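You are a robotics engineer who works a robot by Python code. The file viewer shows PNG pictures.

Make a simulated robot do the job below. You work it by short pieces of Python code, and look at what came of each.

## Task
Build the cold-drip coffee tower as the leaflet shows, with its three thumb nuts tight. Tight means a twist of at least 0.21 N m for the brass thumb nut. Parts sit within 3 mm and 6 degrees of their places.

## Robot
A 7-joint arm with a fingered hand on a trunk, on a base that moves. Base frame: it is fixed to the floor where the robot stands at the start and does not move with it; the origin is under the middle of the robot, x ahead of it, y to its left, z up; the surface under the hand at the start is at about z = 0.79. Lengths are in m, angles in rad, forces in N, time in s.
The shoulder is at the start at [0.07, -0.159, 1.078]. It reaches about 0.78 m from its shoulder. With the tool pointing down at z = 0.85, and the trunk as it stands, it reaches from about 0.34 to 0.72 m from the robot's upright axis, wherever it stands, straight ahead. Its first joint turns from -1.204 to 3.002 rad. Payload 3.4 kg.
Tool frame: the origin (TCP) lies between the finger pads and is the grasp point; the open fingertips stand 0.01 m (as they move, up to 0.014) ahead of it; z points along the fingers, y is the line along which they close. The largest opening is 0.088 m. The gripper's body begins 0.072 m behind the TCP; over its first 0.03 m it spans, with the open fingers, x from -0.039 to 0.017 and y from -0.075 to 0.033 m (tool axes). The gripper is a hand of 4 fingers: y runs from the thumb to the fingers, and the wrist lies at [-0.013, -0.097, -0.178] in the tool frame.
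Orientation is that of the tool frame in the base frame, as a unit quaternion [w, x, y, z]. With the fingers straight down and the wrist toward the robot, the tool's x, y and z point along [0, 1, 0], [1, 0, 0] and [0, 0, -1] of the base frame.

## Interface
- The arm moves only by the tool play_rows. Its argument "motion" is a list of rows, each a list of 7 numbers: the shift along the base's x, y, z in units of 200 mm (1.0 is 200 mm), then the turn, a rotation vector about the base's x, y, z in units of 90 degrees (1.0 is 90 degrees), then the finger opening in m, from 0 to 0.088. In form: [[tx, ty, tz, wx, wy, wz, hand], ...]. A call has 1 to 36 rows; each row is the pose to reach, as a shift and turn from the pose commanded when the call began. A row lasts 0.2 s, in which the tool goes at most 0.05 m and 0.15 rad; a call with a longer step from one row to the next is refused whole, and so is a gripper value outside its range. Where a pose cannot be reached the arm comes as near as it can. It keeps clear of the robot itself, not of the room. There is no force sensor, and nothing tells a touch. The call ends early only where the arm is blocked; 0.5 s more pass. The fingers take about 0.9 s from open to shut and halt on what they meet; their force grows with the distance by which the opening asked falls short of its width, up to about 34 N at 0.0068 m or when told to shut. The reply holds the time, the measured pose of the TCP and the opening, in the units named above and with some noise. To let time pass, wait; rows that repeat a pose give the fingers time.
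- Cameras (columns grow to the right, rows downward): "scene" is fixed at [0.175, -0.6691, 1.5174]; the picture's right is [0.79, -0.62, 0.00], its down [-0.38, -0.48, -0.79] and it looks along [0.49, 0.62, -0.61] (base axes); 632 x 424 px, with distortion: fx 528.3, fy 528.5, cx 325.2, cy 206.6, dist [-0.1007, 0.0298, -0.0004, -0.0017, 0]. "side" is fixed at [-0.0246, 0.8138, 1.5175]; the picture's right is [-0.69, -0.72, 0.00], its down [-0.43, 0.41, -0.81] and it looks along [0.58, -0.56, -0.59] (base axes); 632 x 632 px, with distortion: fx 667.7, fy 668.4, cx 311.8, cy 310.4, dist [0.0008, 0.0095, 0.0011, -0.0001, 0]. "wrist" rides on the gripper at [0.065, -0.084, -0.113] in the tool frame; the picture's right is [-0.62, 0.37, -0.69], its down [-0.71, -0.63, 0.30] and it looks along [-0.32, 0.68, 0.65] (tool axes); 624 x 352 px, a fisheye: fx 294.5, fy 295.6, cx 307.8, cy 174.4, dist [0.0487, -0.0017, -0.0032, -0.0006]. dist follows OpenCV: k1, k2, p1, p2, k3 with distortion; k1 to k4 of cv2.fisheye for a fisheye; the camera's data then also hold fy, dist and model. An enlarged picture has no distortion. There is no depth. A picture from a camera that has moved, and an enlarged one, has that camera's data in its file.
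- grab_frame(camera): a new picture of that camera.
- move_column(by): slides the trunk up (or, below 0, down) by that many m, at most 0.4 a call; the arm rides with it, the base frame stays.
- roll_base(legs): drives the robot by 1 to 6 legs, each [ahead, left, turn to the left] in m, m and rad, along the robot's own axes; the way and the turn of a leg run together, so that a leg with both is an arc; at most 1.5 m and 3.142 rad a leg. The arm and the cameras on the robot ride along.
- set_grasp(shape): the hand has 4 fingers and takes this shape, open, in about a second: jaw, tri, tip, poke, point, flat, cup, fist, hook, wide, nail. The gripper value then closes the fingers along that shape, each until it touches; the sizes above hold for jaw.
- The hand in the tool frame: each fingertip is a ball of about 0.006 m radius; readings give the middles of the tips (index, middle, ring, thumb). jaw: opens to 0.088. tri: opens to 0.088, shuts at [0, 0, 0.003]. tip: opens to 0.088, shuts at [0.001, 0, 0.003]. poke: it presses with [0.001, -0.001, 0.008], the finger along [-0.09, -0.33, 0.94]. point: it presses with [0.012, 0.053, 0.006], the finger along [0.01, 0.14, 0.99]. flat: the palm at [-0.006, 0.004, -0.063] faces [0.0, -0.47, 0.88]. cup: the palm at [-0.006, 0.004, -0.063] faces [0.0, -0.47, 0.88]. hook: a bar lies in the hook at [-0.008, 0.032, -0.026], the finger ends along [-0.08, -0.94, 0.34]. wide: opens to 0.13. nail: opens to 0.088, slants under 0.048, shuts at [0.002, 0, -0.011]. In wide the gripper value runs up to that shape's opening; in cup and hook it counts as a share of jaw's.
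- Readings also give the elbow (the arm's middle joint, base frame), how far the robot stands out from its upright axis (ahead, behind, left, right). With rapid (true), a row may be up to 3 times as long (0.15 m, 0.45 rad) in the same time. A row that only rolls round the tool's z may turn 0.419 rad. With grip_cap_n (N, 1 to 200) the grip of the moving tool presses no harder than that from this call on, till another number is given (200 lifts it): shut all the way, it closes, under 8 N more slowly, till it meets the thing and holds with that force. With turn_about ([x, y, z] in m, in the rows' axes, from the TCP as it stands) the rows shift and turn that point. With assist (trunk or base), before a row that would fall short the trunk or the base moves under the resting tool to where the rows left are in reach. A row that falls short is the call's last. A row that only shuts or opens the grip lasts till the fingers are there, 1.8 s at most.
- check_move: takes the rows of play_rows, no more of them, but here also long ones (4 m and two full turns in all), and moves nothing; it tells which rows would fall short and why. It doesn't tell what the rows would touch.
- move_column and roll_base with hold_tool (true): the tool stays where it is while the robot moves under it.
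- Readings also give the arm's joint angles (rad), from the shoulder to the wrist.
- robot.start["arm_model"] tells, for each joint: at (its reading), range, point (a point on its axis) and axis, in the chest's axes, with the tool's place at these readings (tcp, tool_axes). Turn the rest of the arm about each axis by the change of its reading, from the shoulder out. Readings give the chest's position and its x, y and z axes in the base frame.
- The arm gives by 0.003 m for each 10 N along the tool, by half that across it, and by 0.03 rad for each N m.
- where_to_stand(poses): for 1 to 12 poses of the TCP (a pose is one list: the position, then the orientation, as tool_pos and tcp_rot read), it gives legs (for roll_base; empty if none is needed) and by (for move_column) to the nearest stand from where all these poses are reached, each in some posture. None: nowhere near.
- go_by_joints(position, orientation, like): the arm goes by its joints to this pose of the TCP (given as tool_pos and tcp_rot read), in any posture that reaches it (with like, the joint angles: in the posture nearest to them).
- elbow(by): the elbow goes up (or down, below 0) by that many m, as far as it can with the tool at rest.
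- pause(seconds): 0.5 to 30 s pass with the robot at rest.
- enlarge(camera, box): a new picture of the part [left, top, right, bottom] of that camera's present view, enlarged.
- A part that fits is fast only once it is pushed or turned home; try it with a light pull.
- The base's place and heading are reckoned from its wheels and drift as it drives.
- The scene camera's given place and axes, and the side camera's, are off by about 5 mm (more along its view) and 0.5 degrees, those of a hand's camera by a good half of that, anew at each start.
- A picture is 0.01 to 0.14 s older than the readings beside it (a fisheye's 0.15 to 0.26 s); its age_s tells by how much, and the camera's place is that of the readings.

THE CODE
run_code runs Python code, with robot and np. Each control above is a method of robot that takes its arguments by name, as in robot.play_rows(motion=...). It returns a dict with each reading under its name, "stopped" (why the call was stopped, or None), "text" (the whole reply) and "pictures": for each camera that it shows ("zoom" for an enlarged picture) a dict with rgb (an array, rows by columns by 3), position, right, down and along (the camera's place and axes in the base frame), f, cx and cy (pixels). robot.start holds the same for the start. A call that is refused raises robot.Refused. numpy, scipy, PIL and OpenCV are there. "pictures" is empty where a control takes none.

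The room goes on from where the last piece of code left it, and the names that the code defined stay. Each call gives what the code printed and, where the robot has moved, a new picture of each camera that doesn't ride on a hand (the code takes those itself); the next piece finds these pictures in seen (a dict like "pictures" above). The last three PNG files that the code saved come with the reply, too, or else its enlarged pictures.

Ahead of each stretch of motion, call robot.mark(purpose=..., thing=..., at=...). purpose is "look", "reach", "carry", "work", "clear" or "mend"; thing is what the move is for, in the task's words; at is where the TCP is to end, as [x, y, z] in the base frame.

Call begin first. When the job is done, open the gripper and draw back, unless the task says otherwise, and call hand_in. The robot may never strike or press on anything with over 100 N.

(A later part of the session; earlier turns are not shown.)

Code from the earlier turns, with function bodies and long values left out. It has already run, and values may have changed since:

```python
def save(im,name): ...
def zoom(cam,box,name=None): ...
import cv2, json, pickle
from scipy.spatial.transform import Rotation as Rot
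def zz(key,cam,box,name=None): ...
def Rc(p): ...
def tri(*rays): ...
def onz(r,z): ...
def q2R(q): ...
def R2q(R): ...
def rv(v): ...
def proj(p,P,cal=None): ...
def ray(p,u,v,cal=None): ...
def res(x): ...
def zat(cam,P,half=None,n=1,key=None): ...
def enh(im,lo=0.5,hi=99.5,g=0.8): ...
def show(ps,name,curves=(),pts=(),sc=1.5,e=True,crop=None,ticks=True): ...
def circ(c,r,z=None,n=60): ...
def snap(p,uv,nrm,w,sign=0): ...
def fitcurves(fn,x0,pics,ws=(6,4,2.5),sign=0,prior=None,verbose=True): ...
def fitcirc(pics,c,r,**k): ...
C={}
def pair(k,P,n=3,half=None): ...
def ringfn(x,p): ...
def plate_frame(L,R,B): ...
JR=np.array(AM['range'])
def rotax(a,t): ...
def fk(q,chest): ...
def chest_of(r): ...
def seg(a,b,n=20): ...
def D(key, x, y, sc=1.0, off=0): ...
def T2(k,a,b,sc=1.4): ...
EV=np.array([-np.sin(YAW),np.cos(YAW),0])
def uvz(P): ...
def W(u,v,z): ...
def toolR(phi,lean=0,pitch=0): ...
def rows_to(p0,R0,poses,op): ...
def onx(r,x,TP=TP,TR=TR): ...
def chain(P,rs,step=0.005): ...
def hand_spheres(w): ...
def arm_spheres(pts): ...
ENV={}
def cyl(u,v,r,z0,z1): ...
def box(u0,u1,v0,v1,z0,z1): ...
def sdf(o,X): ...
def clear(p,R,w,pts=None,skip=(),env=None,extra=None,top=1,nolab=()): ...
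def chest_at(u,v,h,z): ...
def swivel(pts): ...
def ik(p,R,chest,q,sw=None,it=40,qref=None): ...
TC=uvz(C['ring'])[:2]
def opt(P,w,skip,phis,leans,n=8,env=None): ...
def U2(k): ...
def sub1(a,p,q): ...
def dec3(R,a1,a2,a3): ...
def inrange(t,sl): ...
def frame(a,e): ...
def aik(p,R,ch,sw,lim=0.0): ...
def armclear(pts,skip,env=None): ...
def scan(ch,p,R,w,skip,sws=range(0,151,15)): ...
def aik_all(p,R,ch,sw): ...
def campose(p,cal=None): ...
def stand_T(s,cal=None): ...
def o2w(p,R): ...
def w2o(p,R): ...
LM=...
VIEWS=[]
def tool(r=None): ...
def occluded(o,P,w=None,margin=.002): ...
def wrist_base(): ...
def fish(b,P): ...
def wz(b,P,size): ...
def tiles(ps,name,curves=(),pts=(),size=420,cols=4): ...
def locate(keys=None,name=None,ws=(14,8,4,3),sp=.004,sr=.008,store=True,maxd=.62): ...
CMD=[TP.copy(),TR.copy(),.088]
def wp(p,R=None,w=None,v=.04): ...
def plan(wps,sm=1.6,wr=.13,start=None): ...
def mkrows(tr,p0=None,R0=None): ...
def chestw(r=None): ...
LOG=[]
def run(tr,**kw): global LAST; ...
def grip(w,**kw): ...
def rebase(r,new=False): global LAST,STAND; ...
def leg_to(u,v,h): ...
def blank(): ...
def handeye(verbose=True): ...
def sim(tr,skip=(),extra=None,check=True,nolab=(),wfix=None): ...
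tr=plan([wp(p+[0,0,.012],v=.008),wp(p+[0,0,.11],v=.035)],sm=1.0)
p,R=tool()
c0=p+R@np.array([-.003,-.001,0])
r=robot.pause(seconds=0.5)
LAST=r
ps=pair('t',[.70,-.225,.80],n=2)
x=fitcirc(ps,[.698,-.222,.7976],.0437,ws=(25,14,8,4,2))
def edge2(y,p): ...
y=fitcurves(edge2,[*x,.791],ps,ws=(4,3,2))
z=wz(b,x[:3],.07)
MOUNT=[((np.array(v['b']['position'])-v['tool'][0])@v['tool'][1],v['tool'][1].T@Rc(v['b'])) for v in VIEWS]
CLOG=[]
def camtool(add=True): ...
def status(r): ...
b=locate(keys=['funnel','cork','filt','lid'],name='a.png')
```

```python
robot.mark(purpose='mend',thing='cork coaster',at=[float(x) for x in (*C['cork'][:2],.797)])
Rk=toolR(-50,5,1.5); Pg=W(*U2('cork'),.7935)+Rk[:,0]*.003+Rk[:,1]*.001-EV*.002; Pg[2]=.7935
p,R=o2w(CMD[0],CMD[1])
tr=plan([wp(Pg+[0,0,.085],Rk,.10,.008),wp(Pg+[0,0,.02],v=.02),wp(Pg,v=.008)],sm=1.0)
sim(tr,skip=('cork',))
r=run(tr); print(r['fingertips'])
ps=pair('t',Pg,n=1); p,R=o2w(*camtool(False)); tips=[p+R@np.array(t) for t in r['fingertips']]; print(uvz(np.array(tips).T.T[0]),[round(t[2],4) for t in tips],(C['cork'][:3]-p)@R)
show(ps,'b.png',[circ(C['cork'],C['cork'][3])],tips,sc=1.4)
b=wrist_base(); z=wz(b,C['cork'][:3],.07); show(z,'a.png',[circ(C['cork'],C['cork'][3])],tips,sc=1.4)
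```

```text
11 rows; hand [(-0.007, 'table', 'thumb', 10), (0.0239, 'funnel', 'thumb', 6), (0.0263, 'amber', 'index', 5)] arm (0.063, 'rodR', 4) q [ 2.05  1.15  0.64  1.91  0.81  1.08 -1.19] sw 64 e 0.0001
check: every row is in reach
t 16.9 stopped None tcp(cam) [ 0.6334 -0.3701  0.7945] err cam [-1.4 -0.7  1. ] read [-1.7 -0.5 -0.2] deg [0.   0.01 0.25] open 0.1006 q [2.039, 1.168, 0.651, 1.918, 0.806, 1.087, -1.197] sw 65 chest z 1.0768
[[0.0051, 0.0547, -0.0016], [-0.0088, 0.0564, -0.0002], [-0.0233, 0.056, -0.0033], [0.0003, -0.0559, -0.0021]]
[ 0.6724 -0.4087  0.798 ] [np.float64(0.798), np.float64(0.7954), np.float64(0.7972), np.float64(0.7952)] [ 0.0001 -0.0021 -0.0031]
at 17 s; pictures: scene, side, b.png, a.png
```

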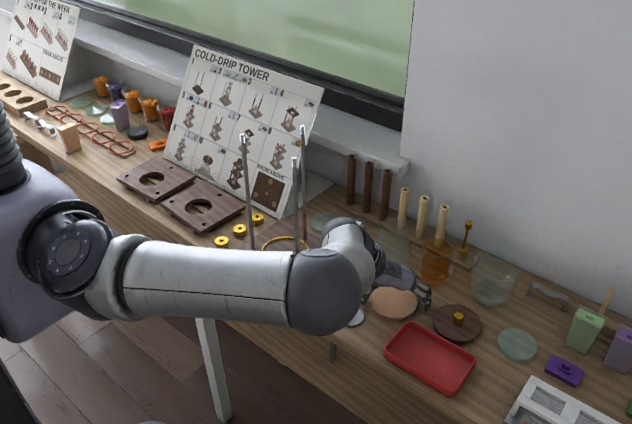

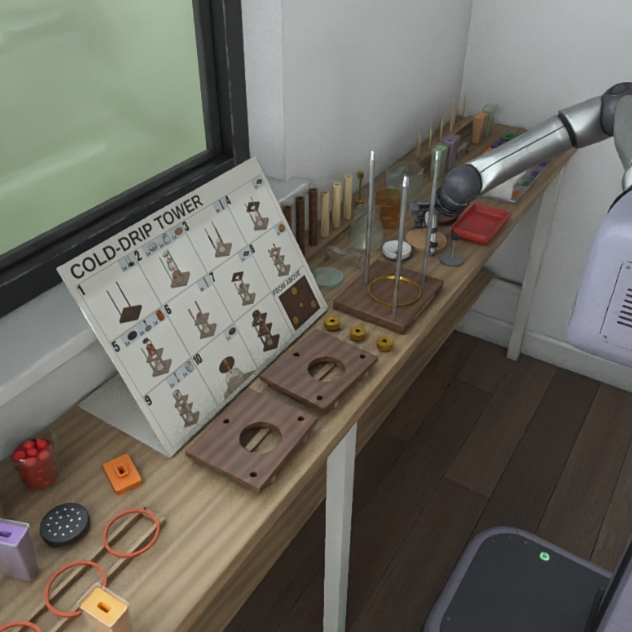

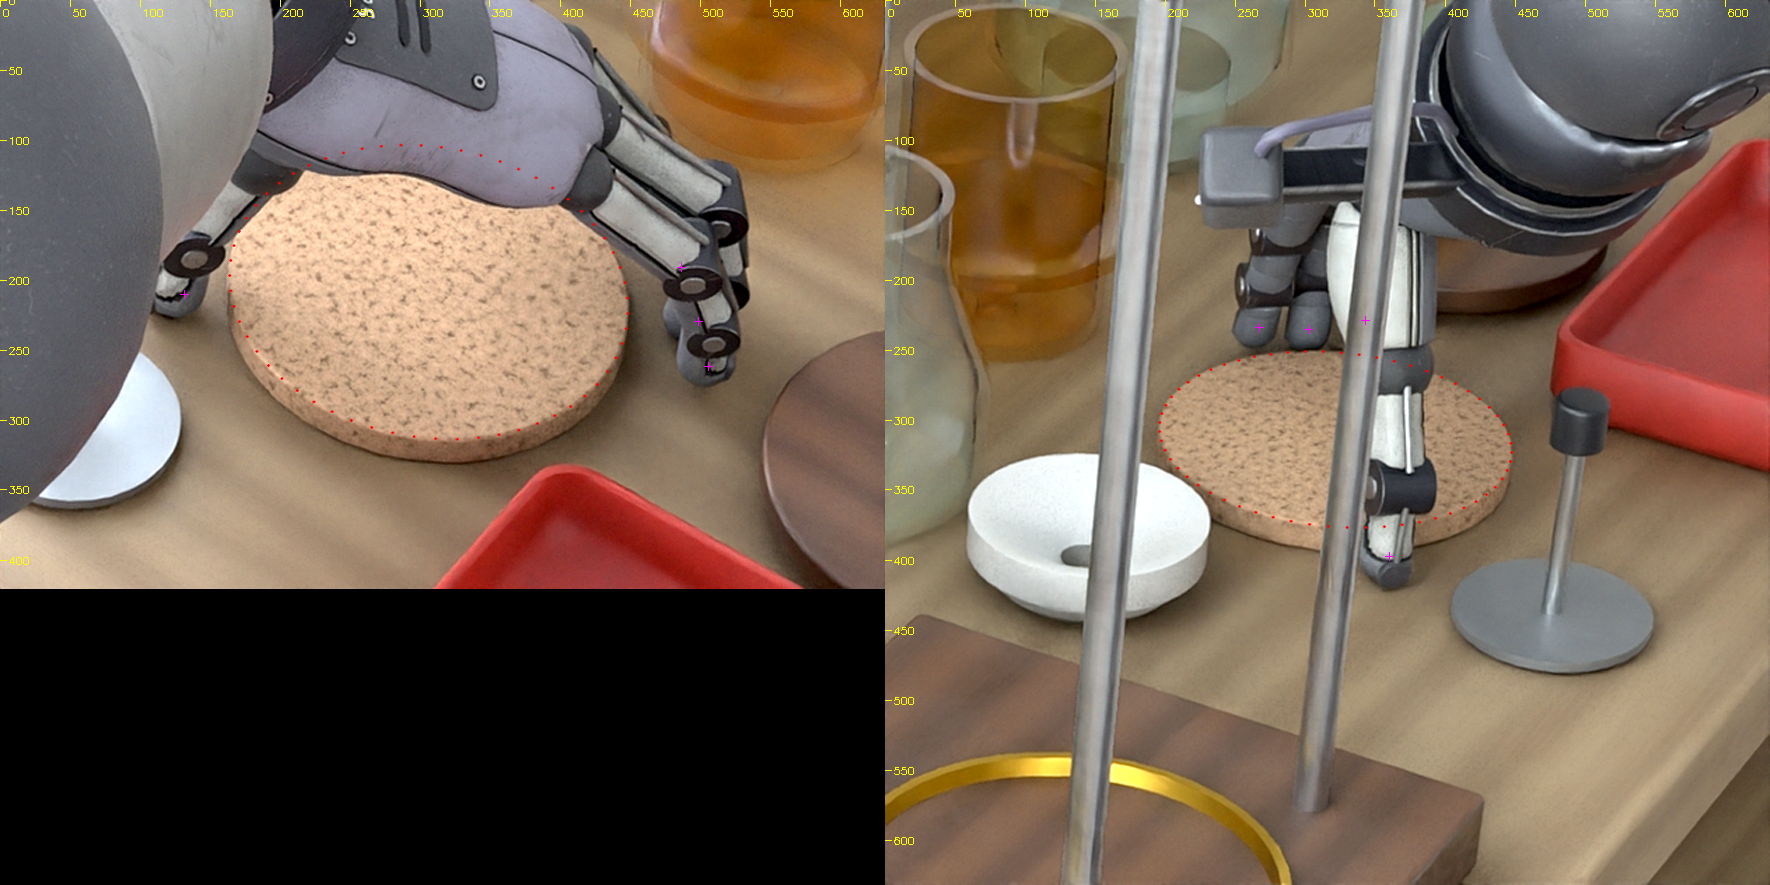

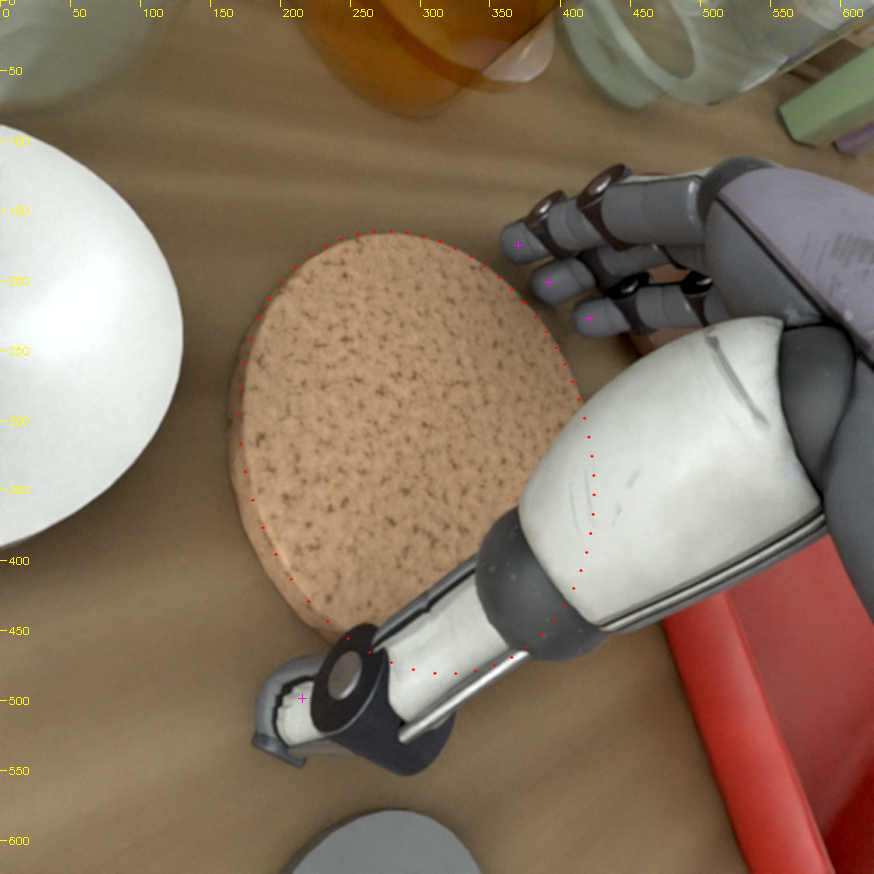

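```python
a=seen['side']['rgb'].astype(float); b0=robot.start['pictures']['side']['rgb'].astype(float)
d=np.clip(abs(a-b0).sum(2)*2,0,255).astype(np.uint8)
save(cv2.resize(np.hstack([b0[130:400,260:530].astype(np.uint8),a[130:400,260:530].astype(np.uint8),np.dstack([d]*3)[130:400,260:530]]),None,fx=2.2,fy=2.2,interpolation=cv2.INTER_CUBIC),'a.png')
P=W(.653,-.284,.8082)
z1=zat('side',P,n=2); b=wrist_base(); z2=wz(b,P,.05)
x=fitcurves(lambda x,p:[circ([x[0],x[1],.8082],.029,n=90)],P[:2],[z1],ws=(25,14,8,4,2)); print(uvz([*x,0]),U2('funnel'))
show([z1,z2],'b.png',[circ([*x,.8082],.029)],sc=1.4)
print(LAST['text'])
```

```text
fit [ 0.705  -0.1342] med 0.02 n 87
[ 0.6585 -0.2852  0.    ] [ 0.6281 -0.2824]
time: 16.9
tool_pos: [0.6991, -0.2202, 0.7946]
tcp_rot: [-0.008, 0.894, 0.446, 0.045]
opening: 0.1006
shape: wide
fingertips: [[0.0051, 0.0547, -0.0016], [-0.0088, 0.0564, -0.0002], [-0.0233, 0.056, -0.0033], [0.0003, -0.0559, -0.0021]]
joint angles: [2.039, 1.168, 0.651, 1.918, 0.806, 1.087, -1.197]
elbow: [0.4176, -0.3557, 1.1113]
joints allow a turn about the tool's z of: [4.887, -0.873]
trunk travel left (down, up): [-0.7, 0.14]
robot x, y, heading: [0.1402, -0.0013, 0.221]
stands out: [0.547, 0.246, 0.263, 0.485]
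chest position: [0.1413, -0.0029, 1.0768]
chest axes: [[0.9759, 0.2182, -0.0004], [-0.2182, 0.9759, 0.0016], [0.0007, -0.0014, 1.0]]
at 17 s; pictures: a.png, b.png
```

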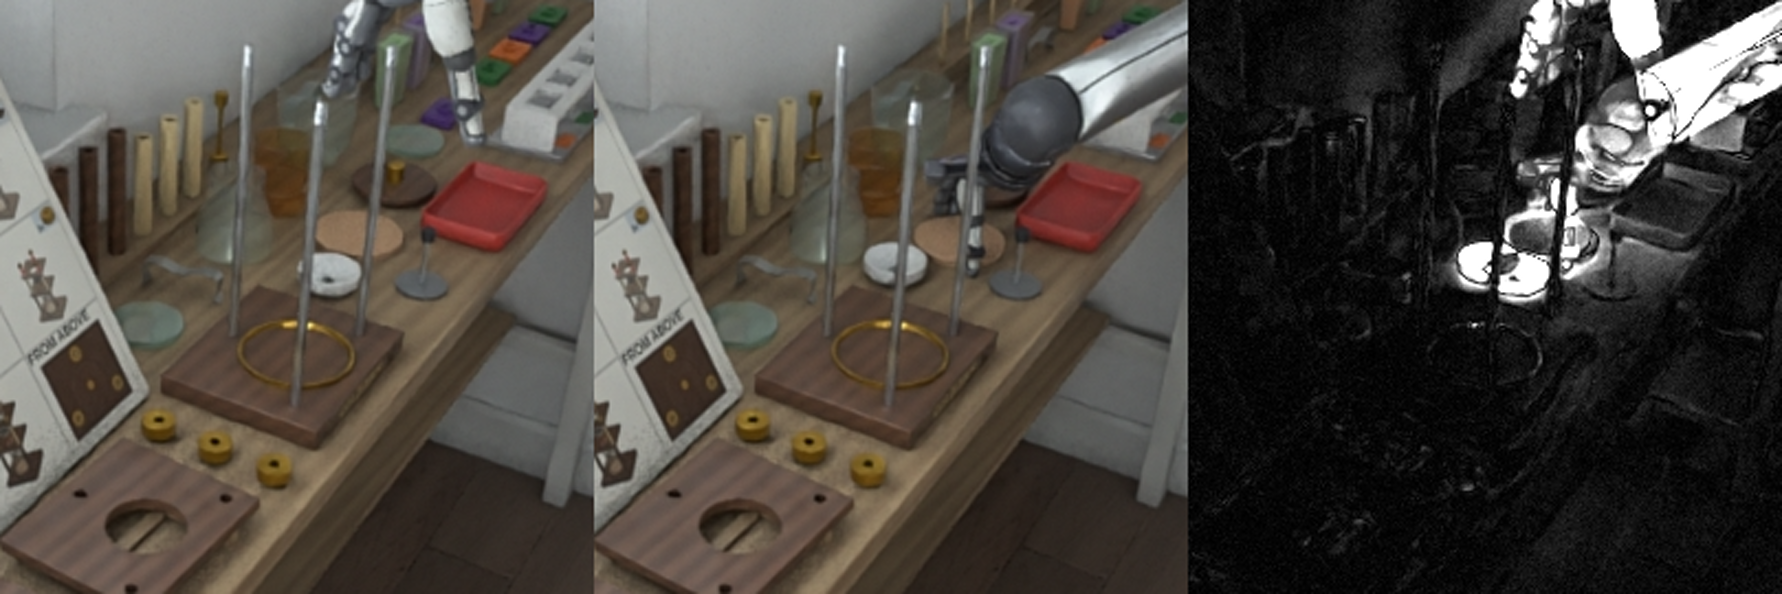

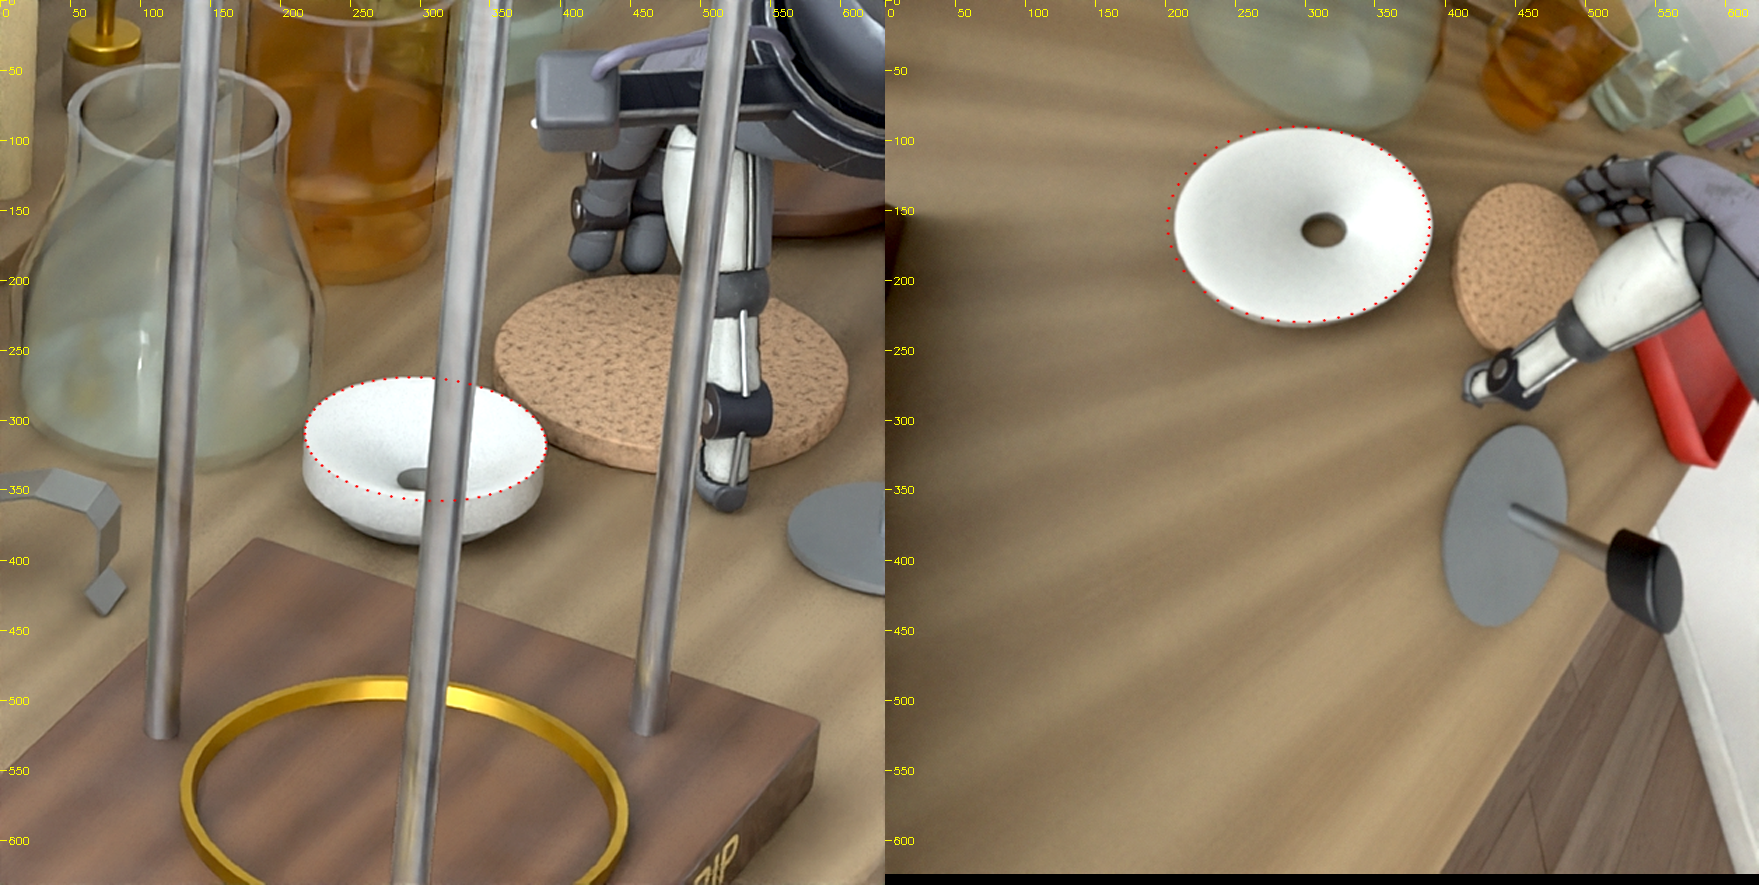

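```python
C['funnel'][:3]=[.705,-.1342,.8082]; LM['funnel'][:3]=C['funnel'][:3]; ENV['funnel']=cyl(*U2('funnel'),.029,.79,.809)
p,R=o2w(CMD[0],CMD[1])
r=run([(p+[0,0,.0015],R,0.0)]*1+[(p+[0,0,.0015],R,0.0)]*4,grip_cap_n=7); print(r['fingertips'])
p,R=o2w(*camtool(False)); tips=[p+R@np.array(t) for t in r['fingertips']]; print([round(t[2],4) for t in tips])
ps=pair('t',Pg,n=1); x=fitcirc(ps,C['cork'][:3],.0437,ws=(10,6,4,2)); print((x[:3]-p)@R,[round(np.linalg.norm((t-x[:3])[:2]),4) for t in tips])
show(ps,'b.png',[circ(x,x[3])],tips,sc=1.4)
b=wrist_base(); z=wz(b,C['cork'][:3],.07); show(z,'a.png',[circ(x,x[3])],tips,sc=1.4)
```

```text
t 18.5 stopped None tcp(cam) [ 0.6337 -0.3697  0.7976] err cam [-1.1 -0.3  2.6] read [-0.7  0.3  1.7] deg [-0.39 -0.21  0.34] open 0.0761 q [2.044, 1.166, 0.653, 1.92, 0.805, 1.094, -1.197] sw 66 chest z 1.0769
[[0.0047, 0.0466, 0.0033], [-0.0089, 0.0452, 0.003], [-0.0228, 0.0412, 0.0], [0.0005, -0.0519, -0.0004]]
[np.float64(0.7963), np.float64(0.7954), np.float64(0.797), np.float64(0.7963)]
fit [ 0.6956 -0.2194  0.7979  0.0437] med 0.34 n 172
[-0.0001 -0.0045 -0.0004] [np.float64(0.0514), np.float64(0.0505), np.float64(0.051), np.float64(0.0474)]
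at 19 s; pictures: scene, side, b.png, a.png
```

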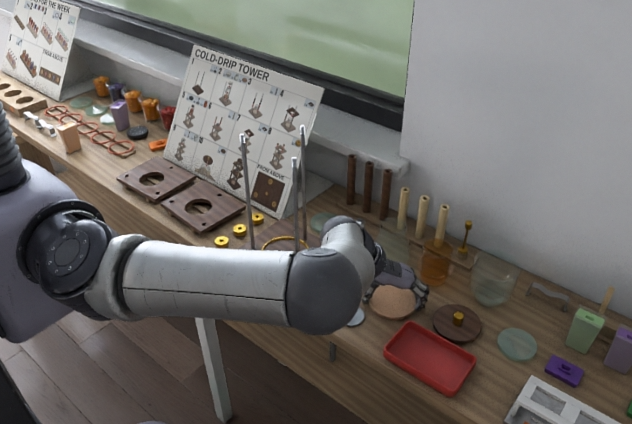

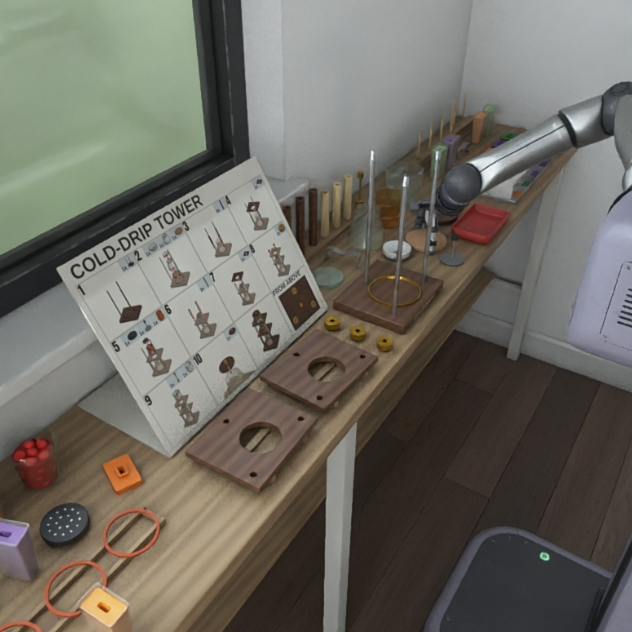

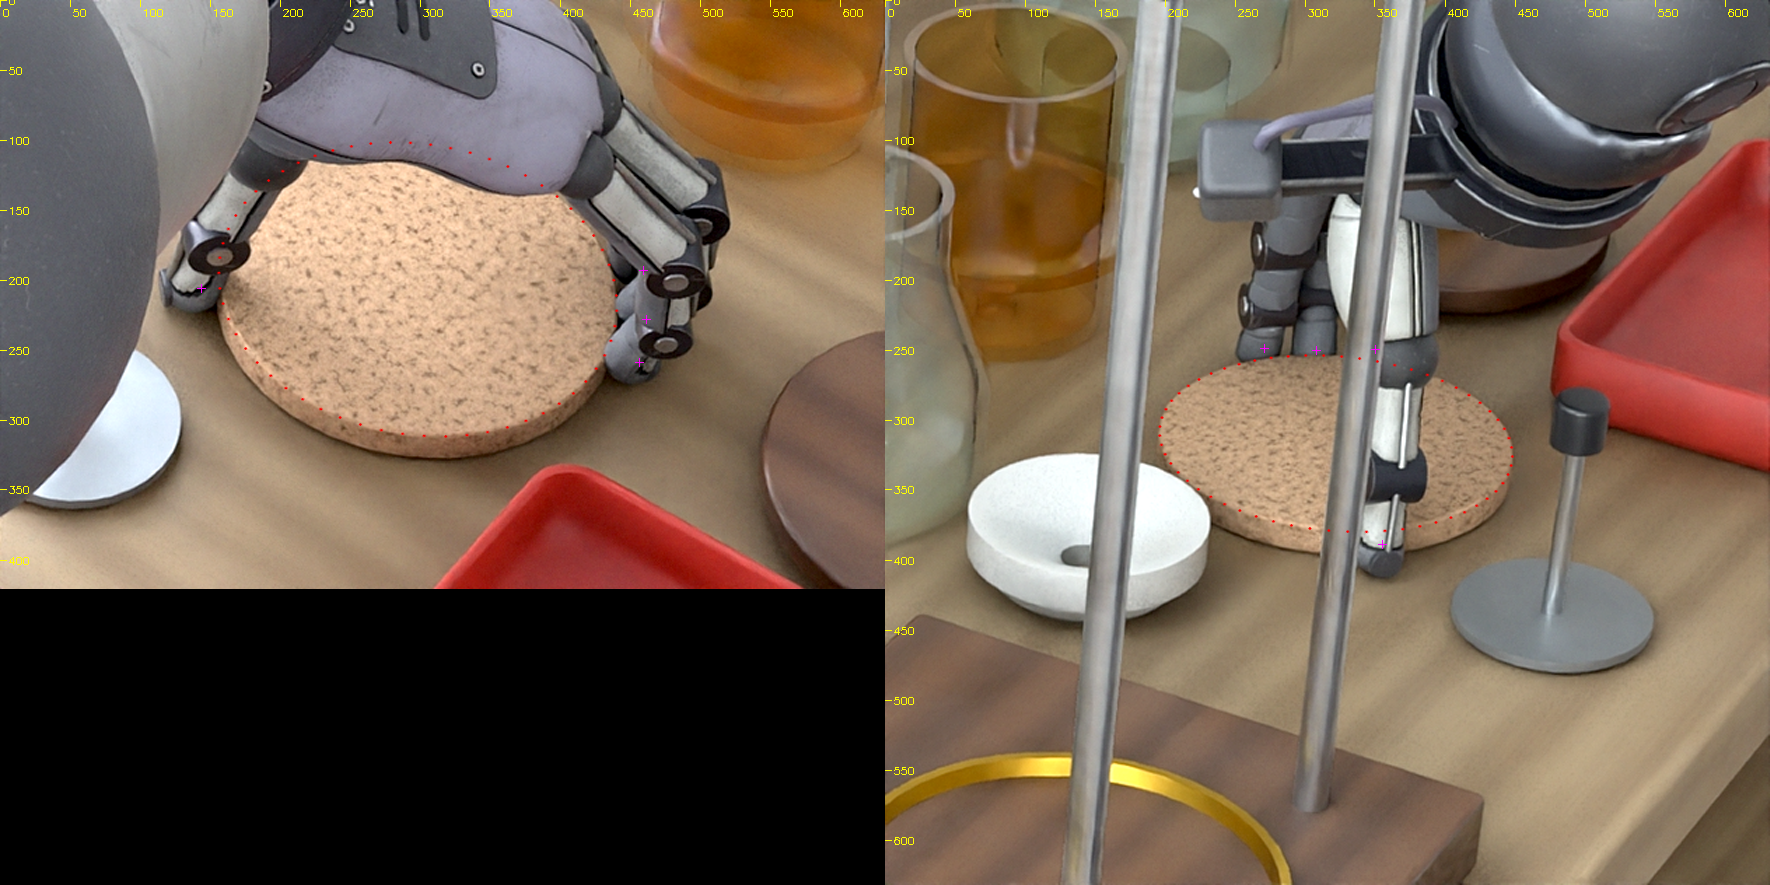

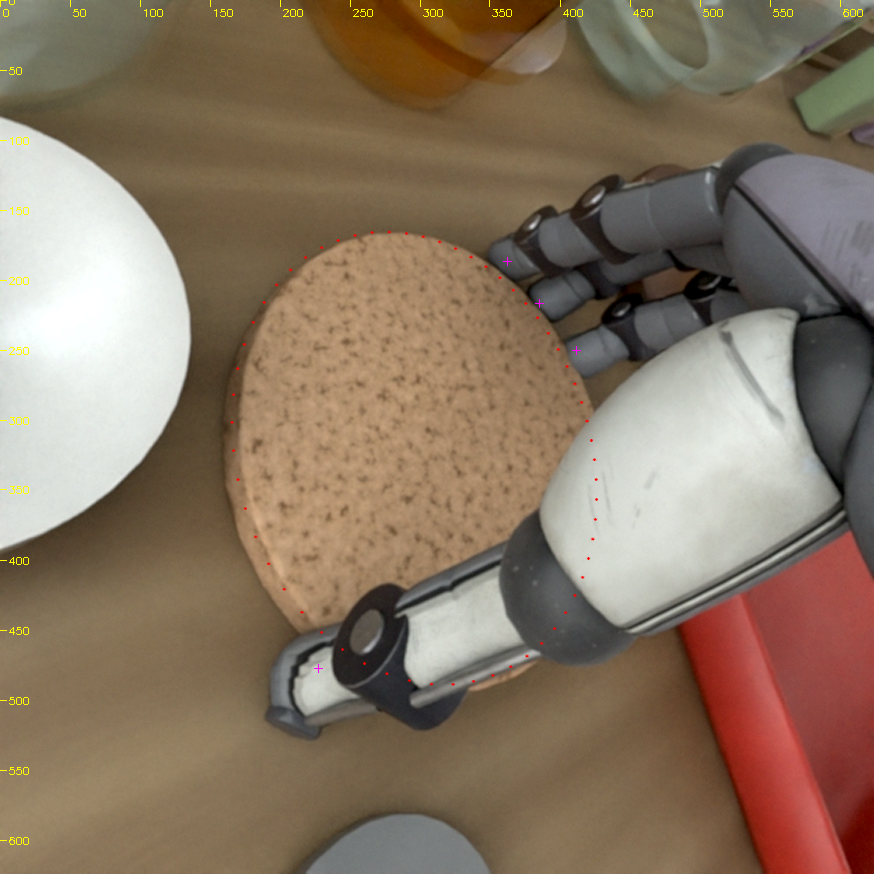

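```python
robot.mark(purpose='carry',thing='cork coaster',at=[float(x) for x in W(*TC,.825)])
p,R=o2w(CMD[0],CMD[1])
r=run(plan([wp(p+[0,0,.012],v=.005),wp(p+[0,0,.03],v=.012)],sm=1.0)); print(r['fingertips'])
p,R=o2w(*camtool(False)); tips=[p+R@np.array(t) for t in r['fingertips']]
def circ3(c,n,r,N=90):
    n=np.array([n[0],n[1],1.]); n/=np.linalg.norm(n); a=np.cross([0,1,0],n); a/=np.linalg.norm(a); b=np.cross(n,a); t=np.linspace(0,2*np.pi,N,endpoint=False)
    return np.array(c[:3])+r*(np.outer(np.cos(t),a)+np.outer(np.sin(t),b))
c0=p+R@np.array([0,-.0045,-.0004]); ps=pair('t',c0,n=1)
x=fitcurves(lambda x,p:[circ3(x[:3],x[3:5],.0437)],[*c0,0,0],ps,ws=(10,6,4,2)); print((x[:3]-p)@R,np.degrees(x[3:5]))
show(ps,'b.png',[circ3(x[:3],x[3:5],.0437)],tips,sc=1.4)
```

```text
t 20.0 stopped None tcp(cam) [ 0.6325 -0.3675  0.8264] err cam [-2.3  1.9  1.4] read [-2.4  1.3  1.7] deg [-0.07 -0.04  0.32] open 0.0761 q [2.131, 1.203, 0.661, 1.955, 0.869, 1.147, -1.274] sw 69 chest z 1.0768
[[0.0053, 0.0447, 0.0035], [-0.0089, 0.0452, 0.003], [-0.0242, 0.0395, -0.0003], [0.0002, -0.0495, 0.0014]]
fit [ 0.6954 -0.2193  0.8254 -0.0176 -0.0426] med 0.45 n 164
[-0.0007 -0.0023  0.0009] [-1.0073 -2.4398]
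at 20 s; pictures: scene, side, b.png
```

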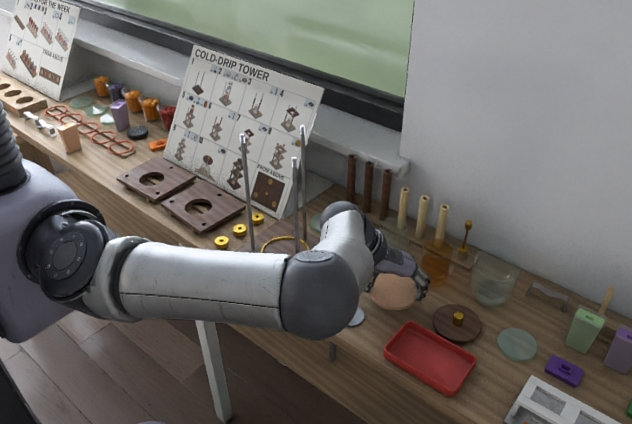

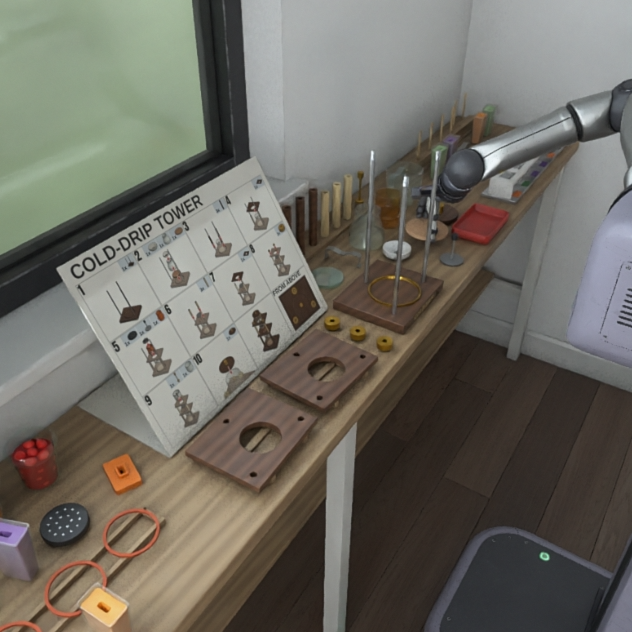

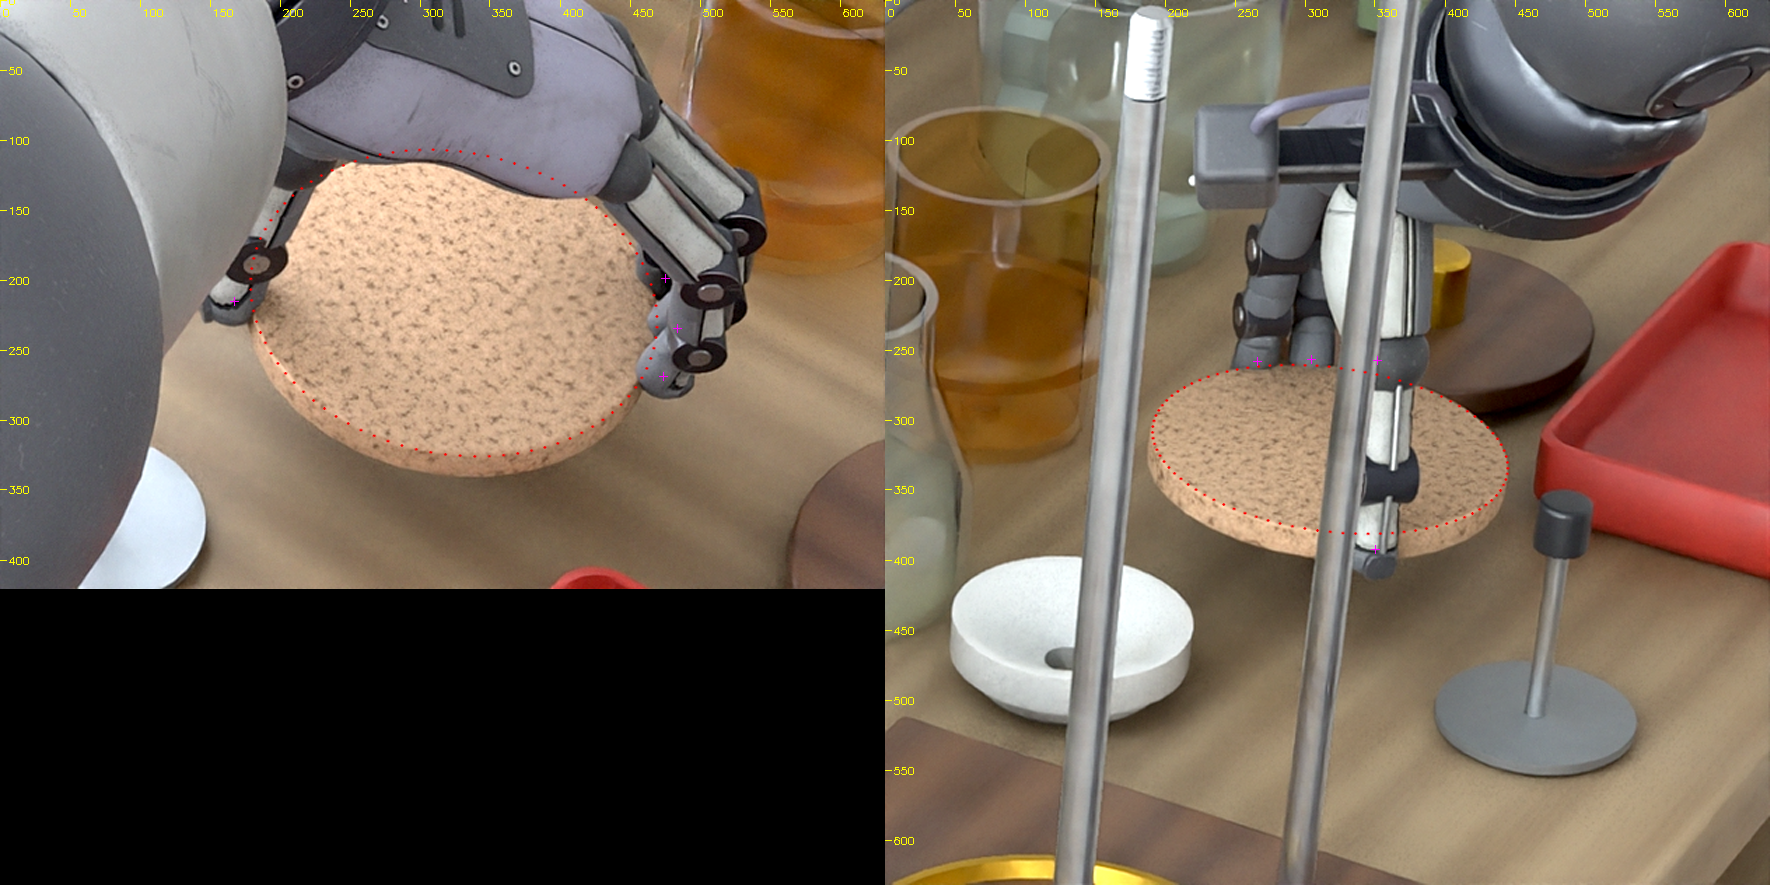

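```python
def disc_sph(c,r,t=.004,n=16):
    a=np.linspace(0,2*np.pi,n,endpoint=False); return np.stack([c[0]+(r-t)*np.cos(a),c[1]+(r-t)*np.sin(a),c[2]+0*a,t+0*a],1)
held=disc_sph([0,-.0025,.004],.0437)
for k in('cork',): ENV.pop(k,None); LM.pop(k,None)
Rp=toolR(-28,5,1.5); off=np.array([-.0005,-.0025,0.001])
Pp=W(*TC,.82)-Rp@off+W(.0015,-.001,0)
p,R=o2w(CMD[0],CMD[1])
tr=plan([wp(p+[0,0,.06],v=.025),wp(W(.62,-.335,1.09),toolR(-42,5,1.5),v=.04),wp(W(.605,-.25,1.125),toolR(-34,5,1.5),v=.035),wp([*Pp[:2],1.125],Rp,v=.035),wp([*Pp[:2],1.09],v=.015),wp([*Pp[:2],.975],v=.03)],sm=1.8)
ok=sim(tr,extra=held,wfix=.086)
tr2=plan([wp([*Pp[:2],.825],v=.03)],start=(tr[-1][0],Rp)); sim(tr+tr2,extra=held,wfix=.086,skip=('base',))
```

```text
22 rows; hand [(0.0112, 'rodB', 'held', 17), (0.0235, 'tray', 'held', 0), (0.0295, 'amber', 'index', 1), (0.0402, 'rodR', 'held', 14)] arm (0.061, 'rodL', 21) q [ 2.4   0.77  0.96  2.24  1.35  1.34 -1.22] sw 61 e 0.0002
check: every row is in reach
29 rows; hand [(0.0112, 'rodB', 'held', 17), (0.0235, 'tray', 'held', 0), (0.0295, 'amber', 'index', 1), (0.0402, 'rodR', 'held', 14)] arm (0.029, 'rodL', 25) q [ 2.05  0.66  0.77  2.23  0.89  1.23 -0.87] sw 58 e 0.0002
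check: every row is in reach
at 20 s; pictures: scene, side
```

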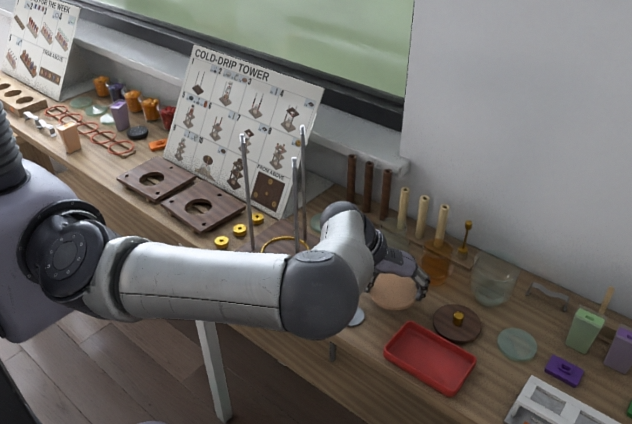

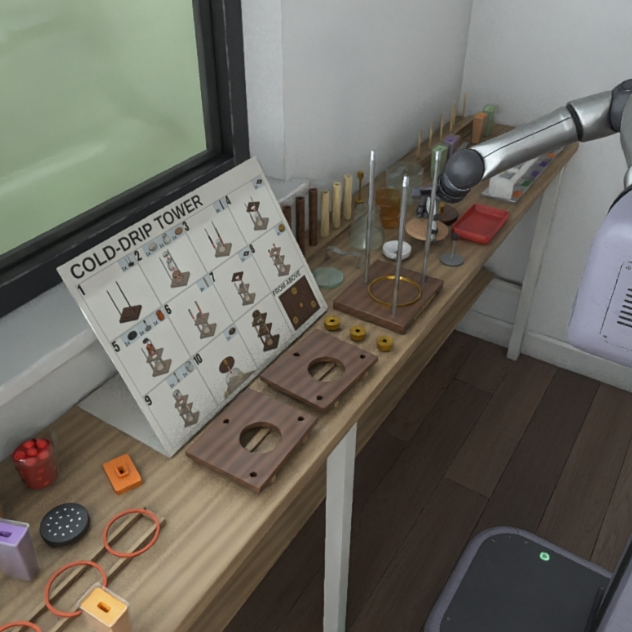

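```python
def sim(tr,skip=(),extra=None,check=True,nolab=(),wfix=None,n=5):
    ch=chestw(); q=np.array(LAST['joint angles']); worst=[];wa=[];mm=9
    for i,(p,R,w) in enumerate(tr):
        q,e,pts=ik(p,R,ch,q,it=10); worst+=[(*c,i) for c in clear(p,R,wfix or w,skip=skip,extra=extra,nolab=nolab,top=6)]; a=armclear(pts,skip); wa.append((round(float(a[0]),3),a[1],i))
        m=np.minimum(q-JR[:,0],JR[:,1]-q)
        if m.min()<mm: mm=m.min(); mj=(int(m.argmin())+1,i)
    seen_={}
    for x in sorted(worst): seen_.setdefault(x[1],x)
    print(len(tr),'rows; hand',list(seen_.values())[:n],'arm',min(wa),'q',np.round(q,2),'sw',round(swivel(pts)),'e',round(e,4),'limit margin',round(mm,2),mj)
    if check:
        t=tr if len(tr)<=36 else [tr[i] for i in np.round(np.linspace(0,len(tr)-1,36)).astype(int)]
        r=robot.check_move(motion=mkrows(t)); s=r['text'].split('fingertips')[0].strip(); print('check:',s); return 'would fall short' not in r
sim(tr+tr2,extra=held,wfix=.086,skip=('base',),check=False)
r=run(tr); print(r['fingertips'])
p,R=o2w(*camtool(False)); tips=[p+R@np.array(t) for t in r['fingertips']]
c0=p+R@off; ps=pair('t',c0+[0,0,.04],n=1,half=80)
x=fitcurves(lambda x,p:[circ3(x[:3],x[3:5],.0437)],[*c0,0,0],ps,ws=(10,6,4,2)); print((x[:3]-p)@R,np.degrees(x[3:5]),uvz(x[:3])[:2]-TC)
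show(ps,'b.png',[circ3(x[:3],x[3:5],.0437)],tips,sc=1.4)
b=locate(name='a.png')
```

```text
29 rows; hand [(0.0112, 'rodB', 'held', 17), (0.0173, 'rodL', 'bracket', 24), (0.0173, 'rodR', 'palm', 20), (0.0219, 'table', 'held', 28), (0.0235, 'tray', 'held', 0)] arm (0.029, 'rodL', 25) q [ 2.05  0.66  0.77  2.23  0.89  1.23 -0.87] sw 58 e 0.0002 limit margin 0.24 (4, 24)
t 24.9 stopped None tcp(cam) [ 0.5907 -0.1387  0.9747] err cam [-0.7  0.6 -0.3] read [-0.6  1.6 -0.5] deg [0.17 0.1  0.17] open 0.0765 q [2.391, 0.778, 0.97, 2.238, 1.347, 1.347, -1.23] sw 62 chest z 1.0769
[[0.0049, 0.0439, 0.0043], [-0.009, 0.0445, 0.0025], [-0.023, 0.0393, 0.0], [0.0008, -0.0503, 0.0008]]
fit [ 0.6065 -0.0079  0.9739  0.0191 -0.0153] med 0.42 n 121
[-0.0019  0.0002  0.0006] [ 1.0943 -0.8777] [ 0.0025 -0.0029]
locate: tcp off (u,v,z) mm [-0.5 -1.   0.8] rot deg [ 0.76 -0.13  0.06] sd [0.4 0.4 0.3] {'nut1': 0.2, 'nut2': 0.5, 'nut3': 0.4, 'd1o': 1.3, 'd2o': 1.6, 'd3o': 1.1, 'l1o': 0.6, 'l2o': 2.0, 'funnel': 0.9, 'ring': 1.0}
at 25 s; pictures: scene, side, b.png, a.png
```

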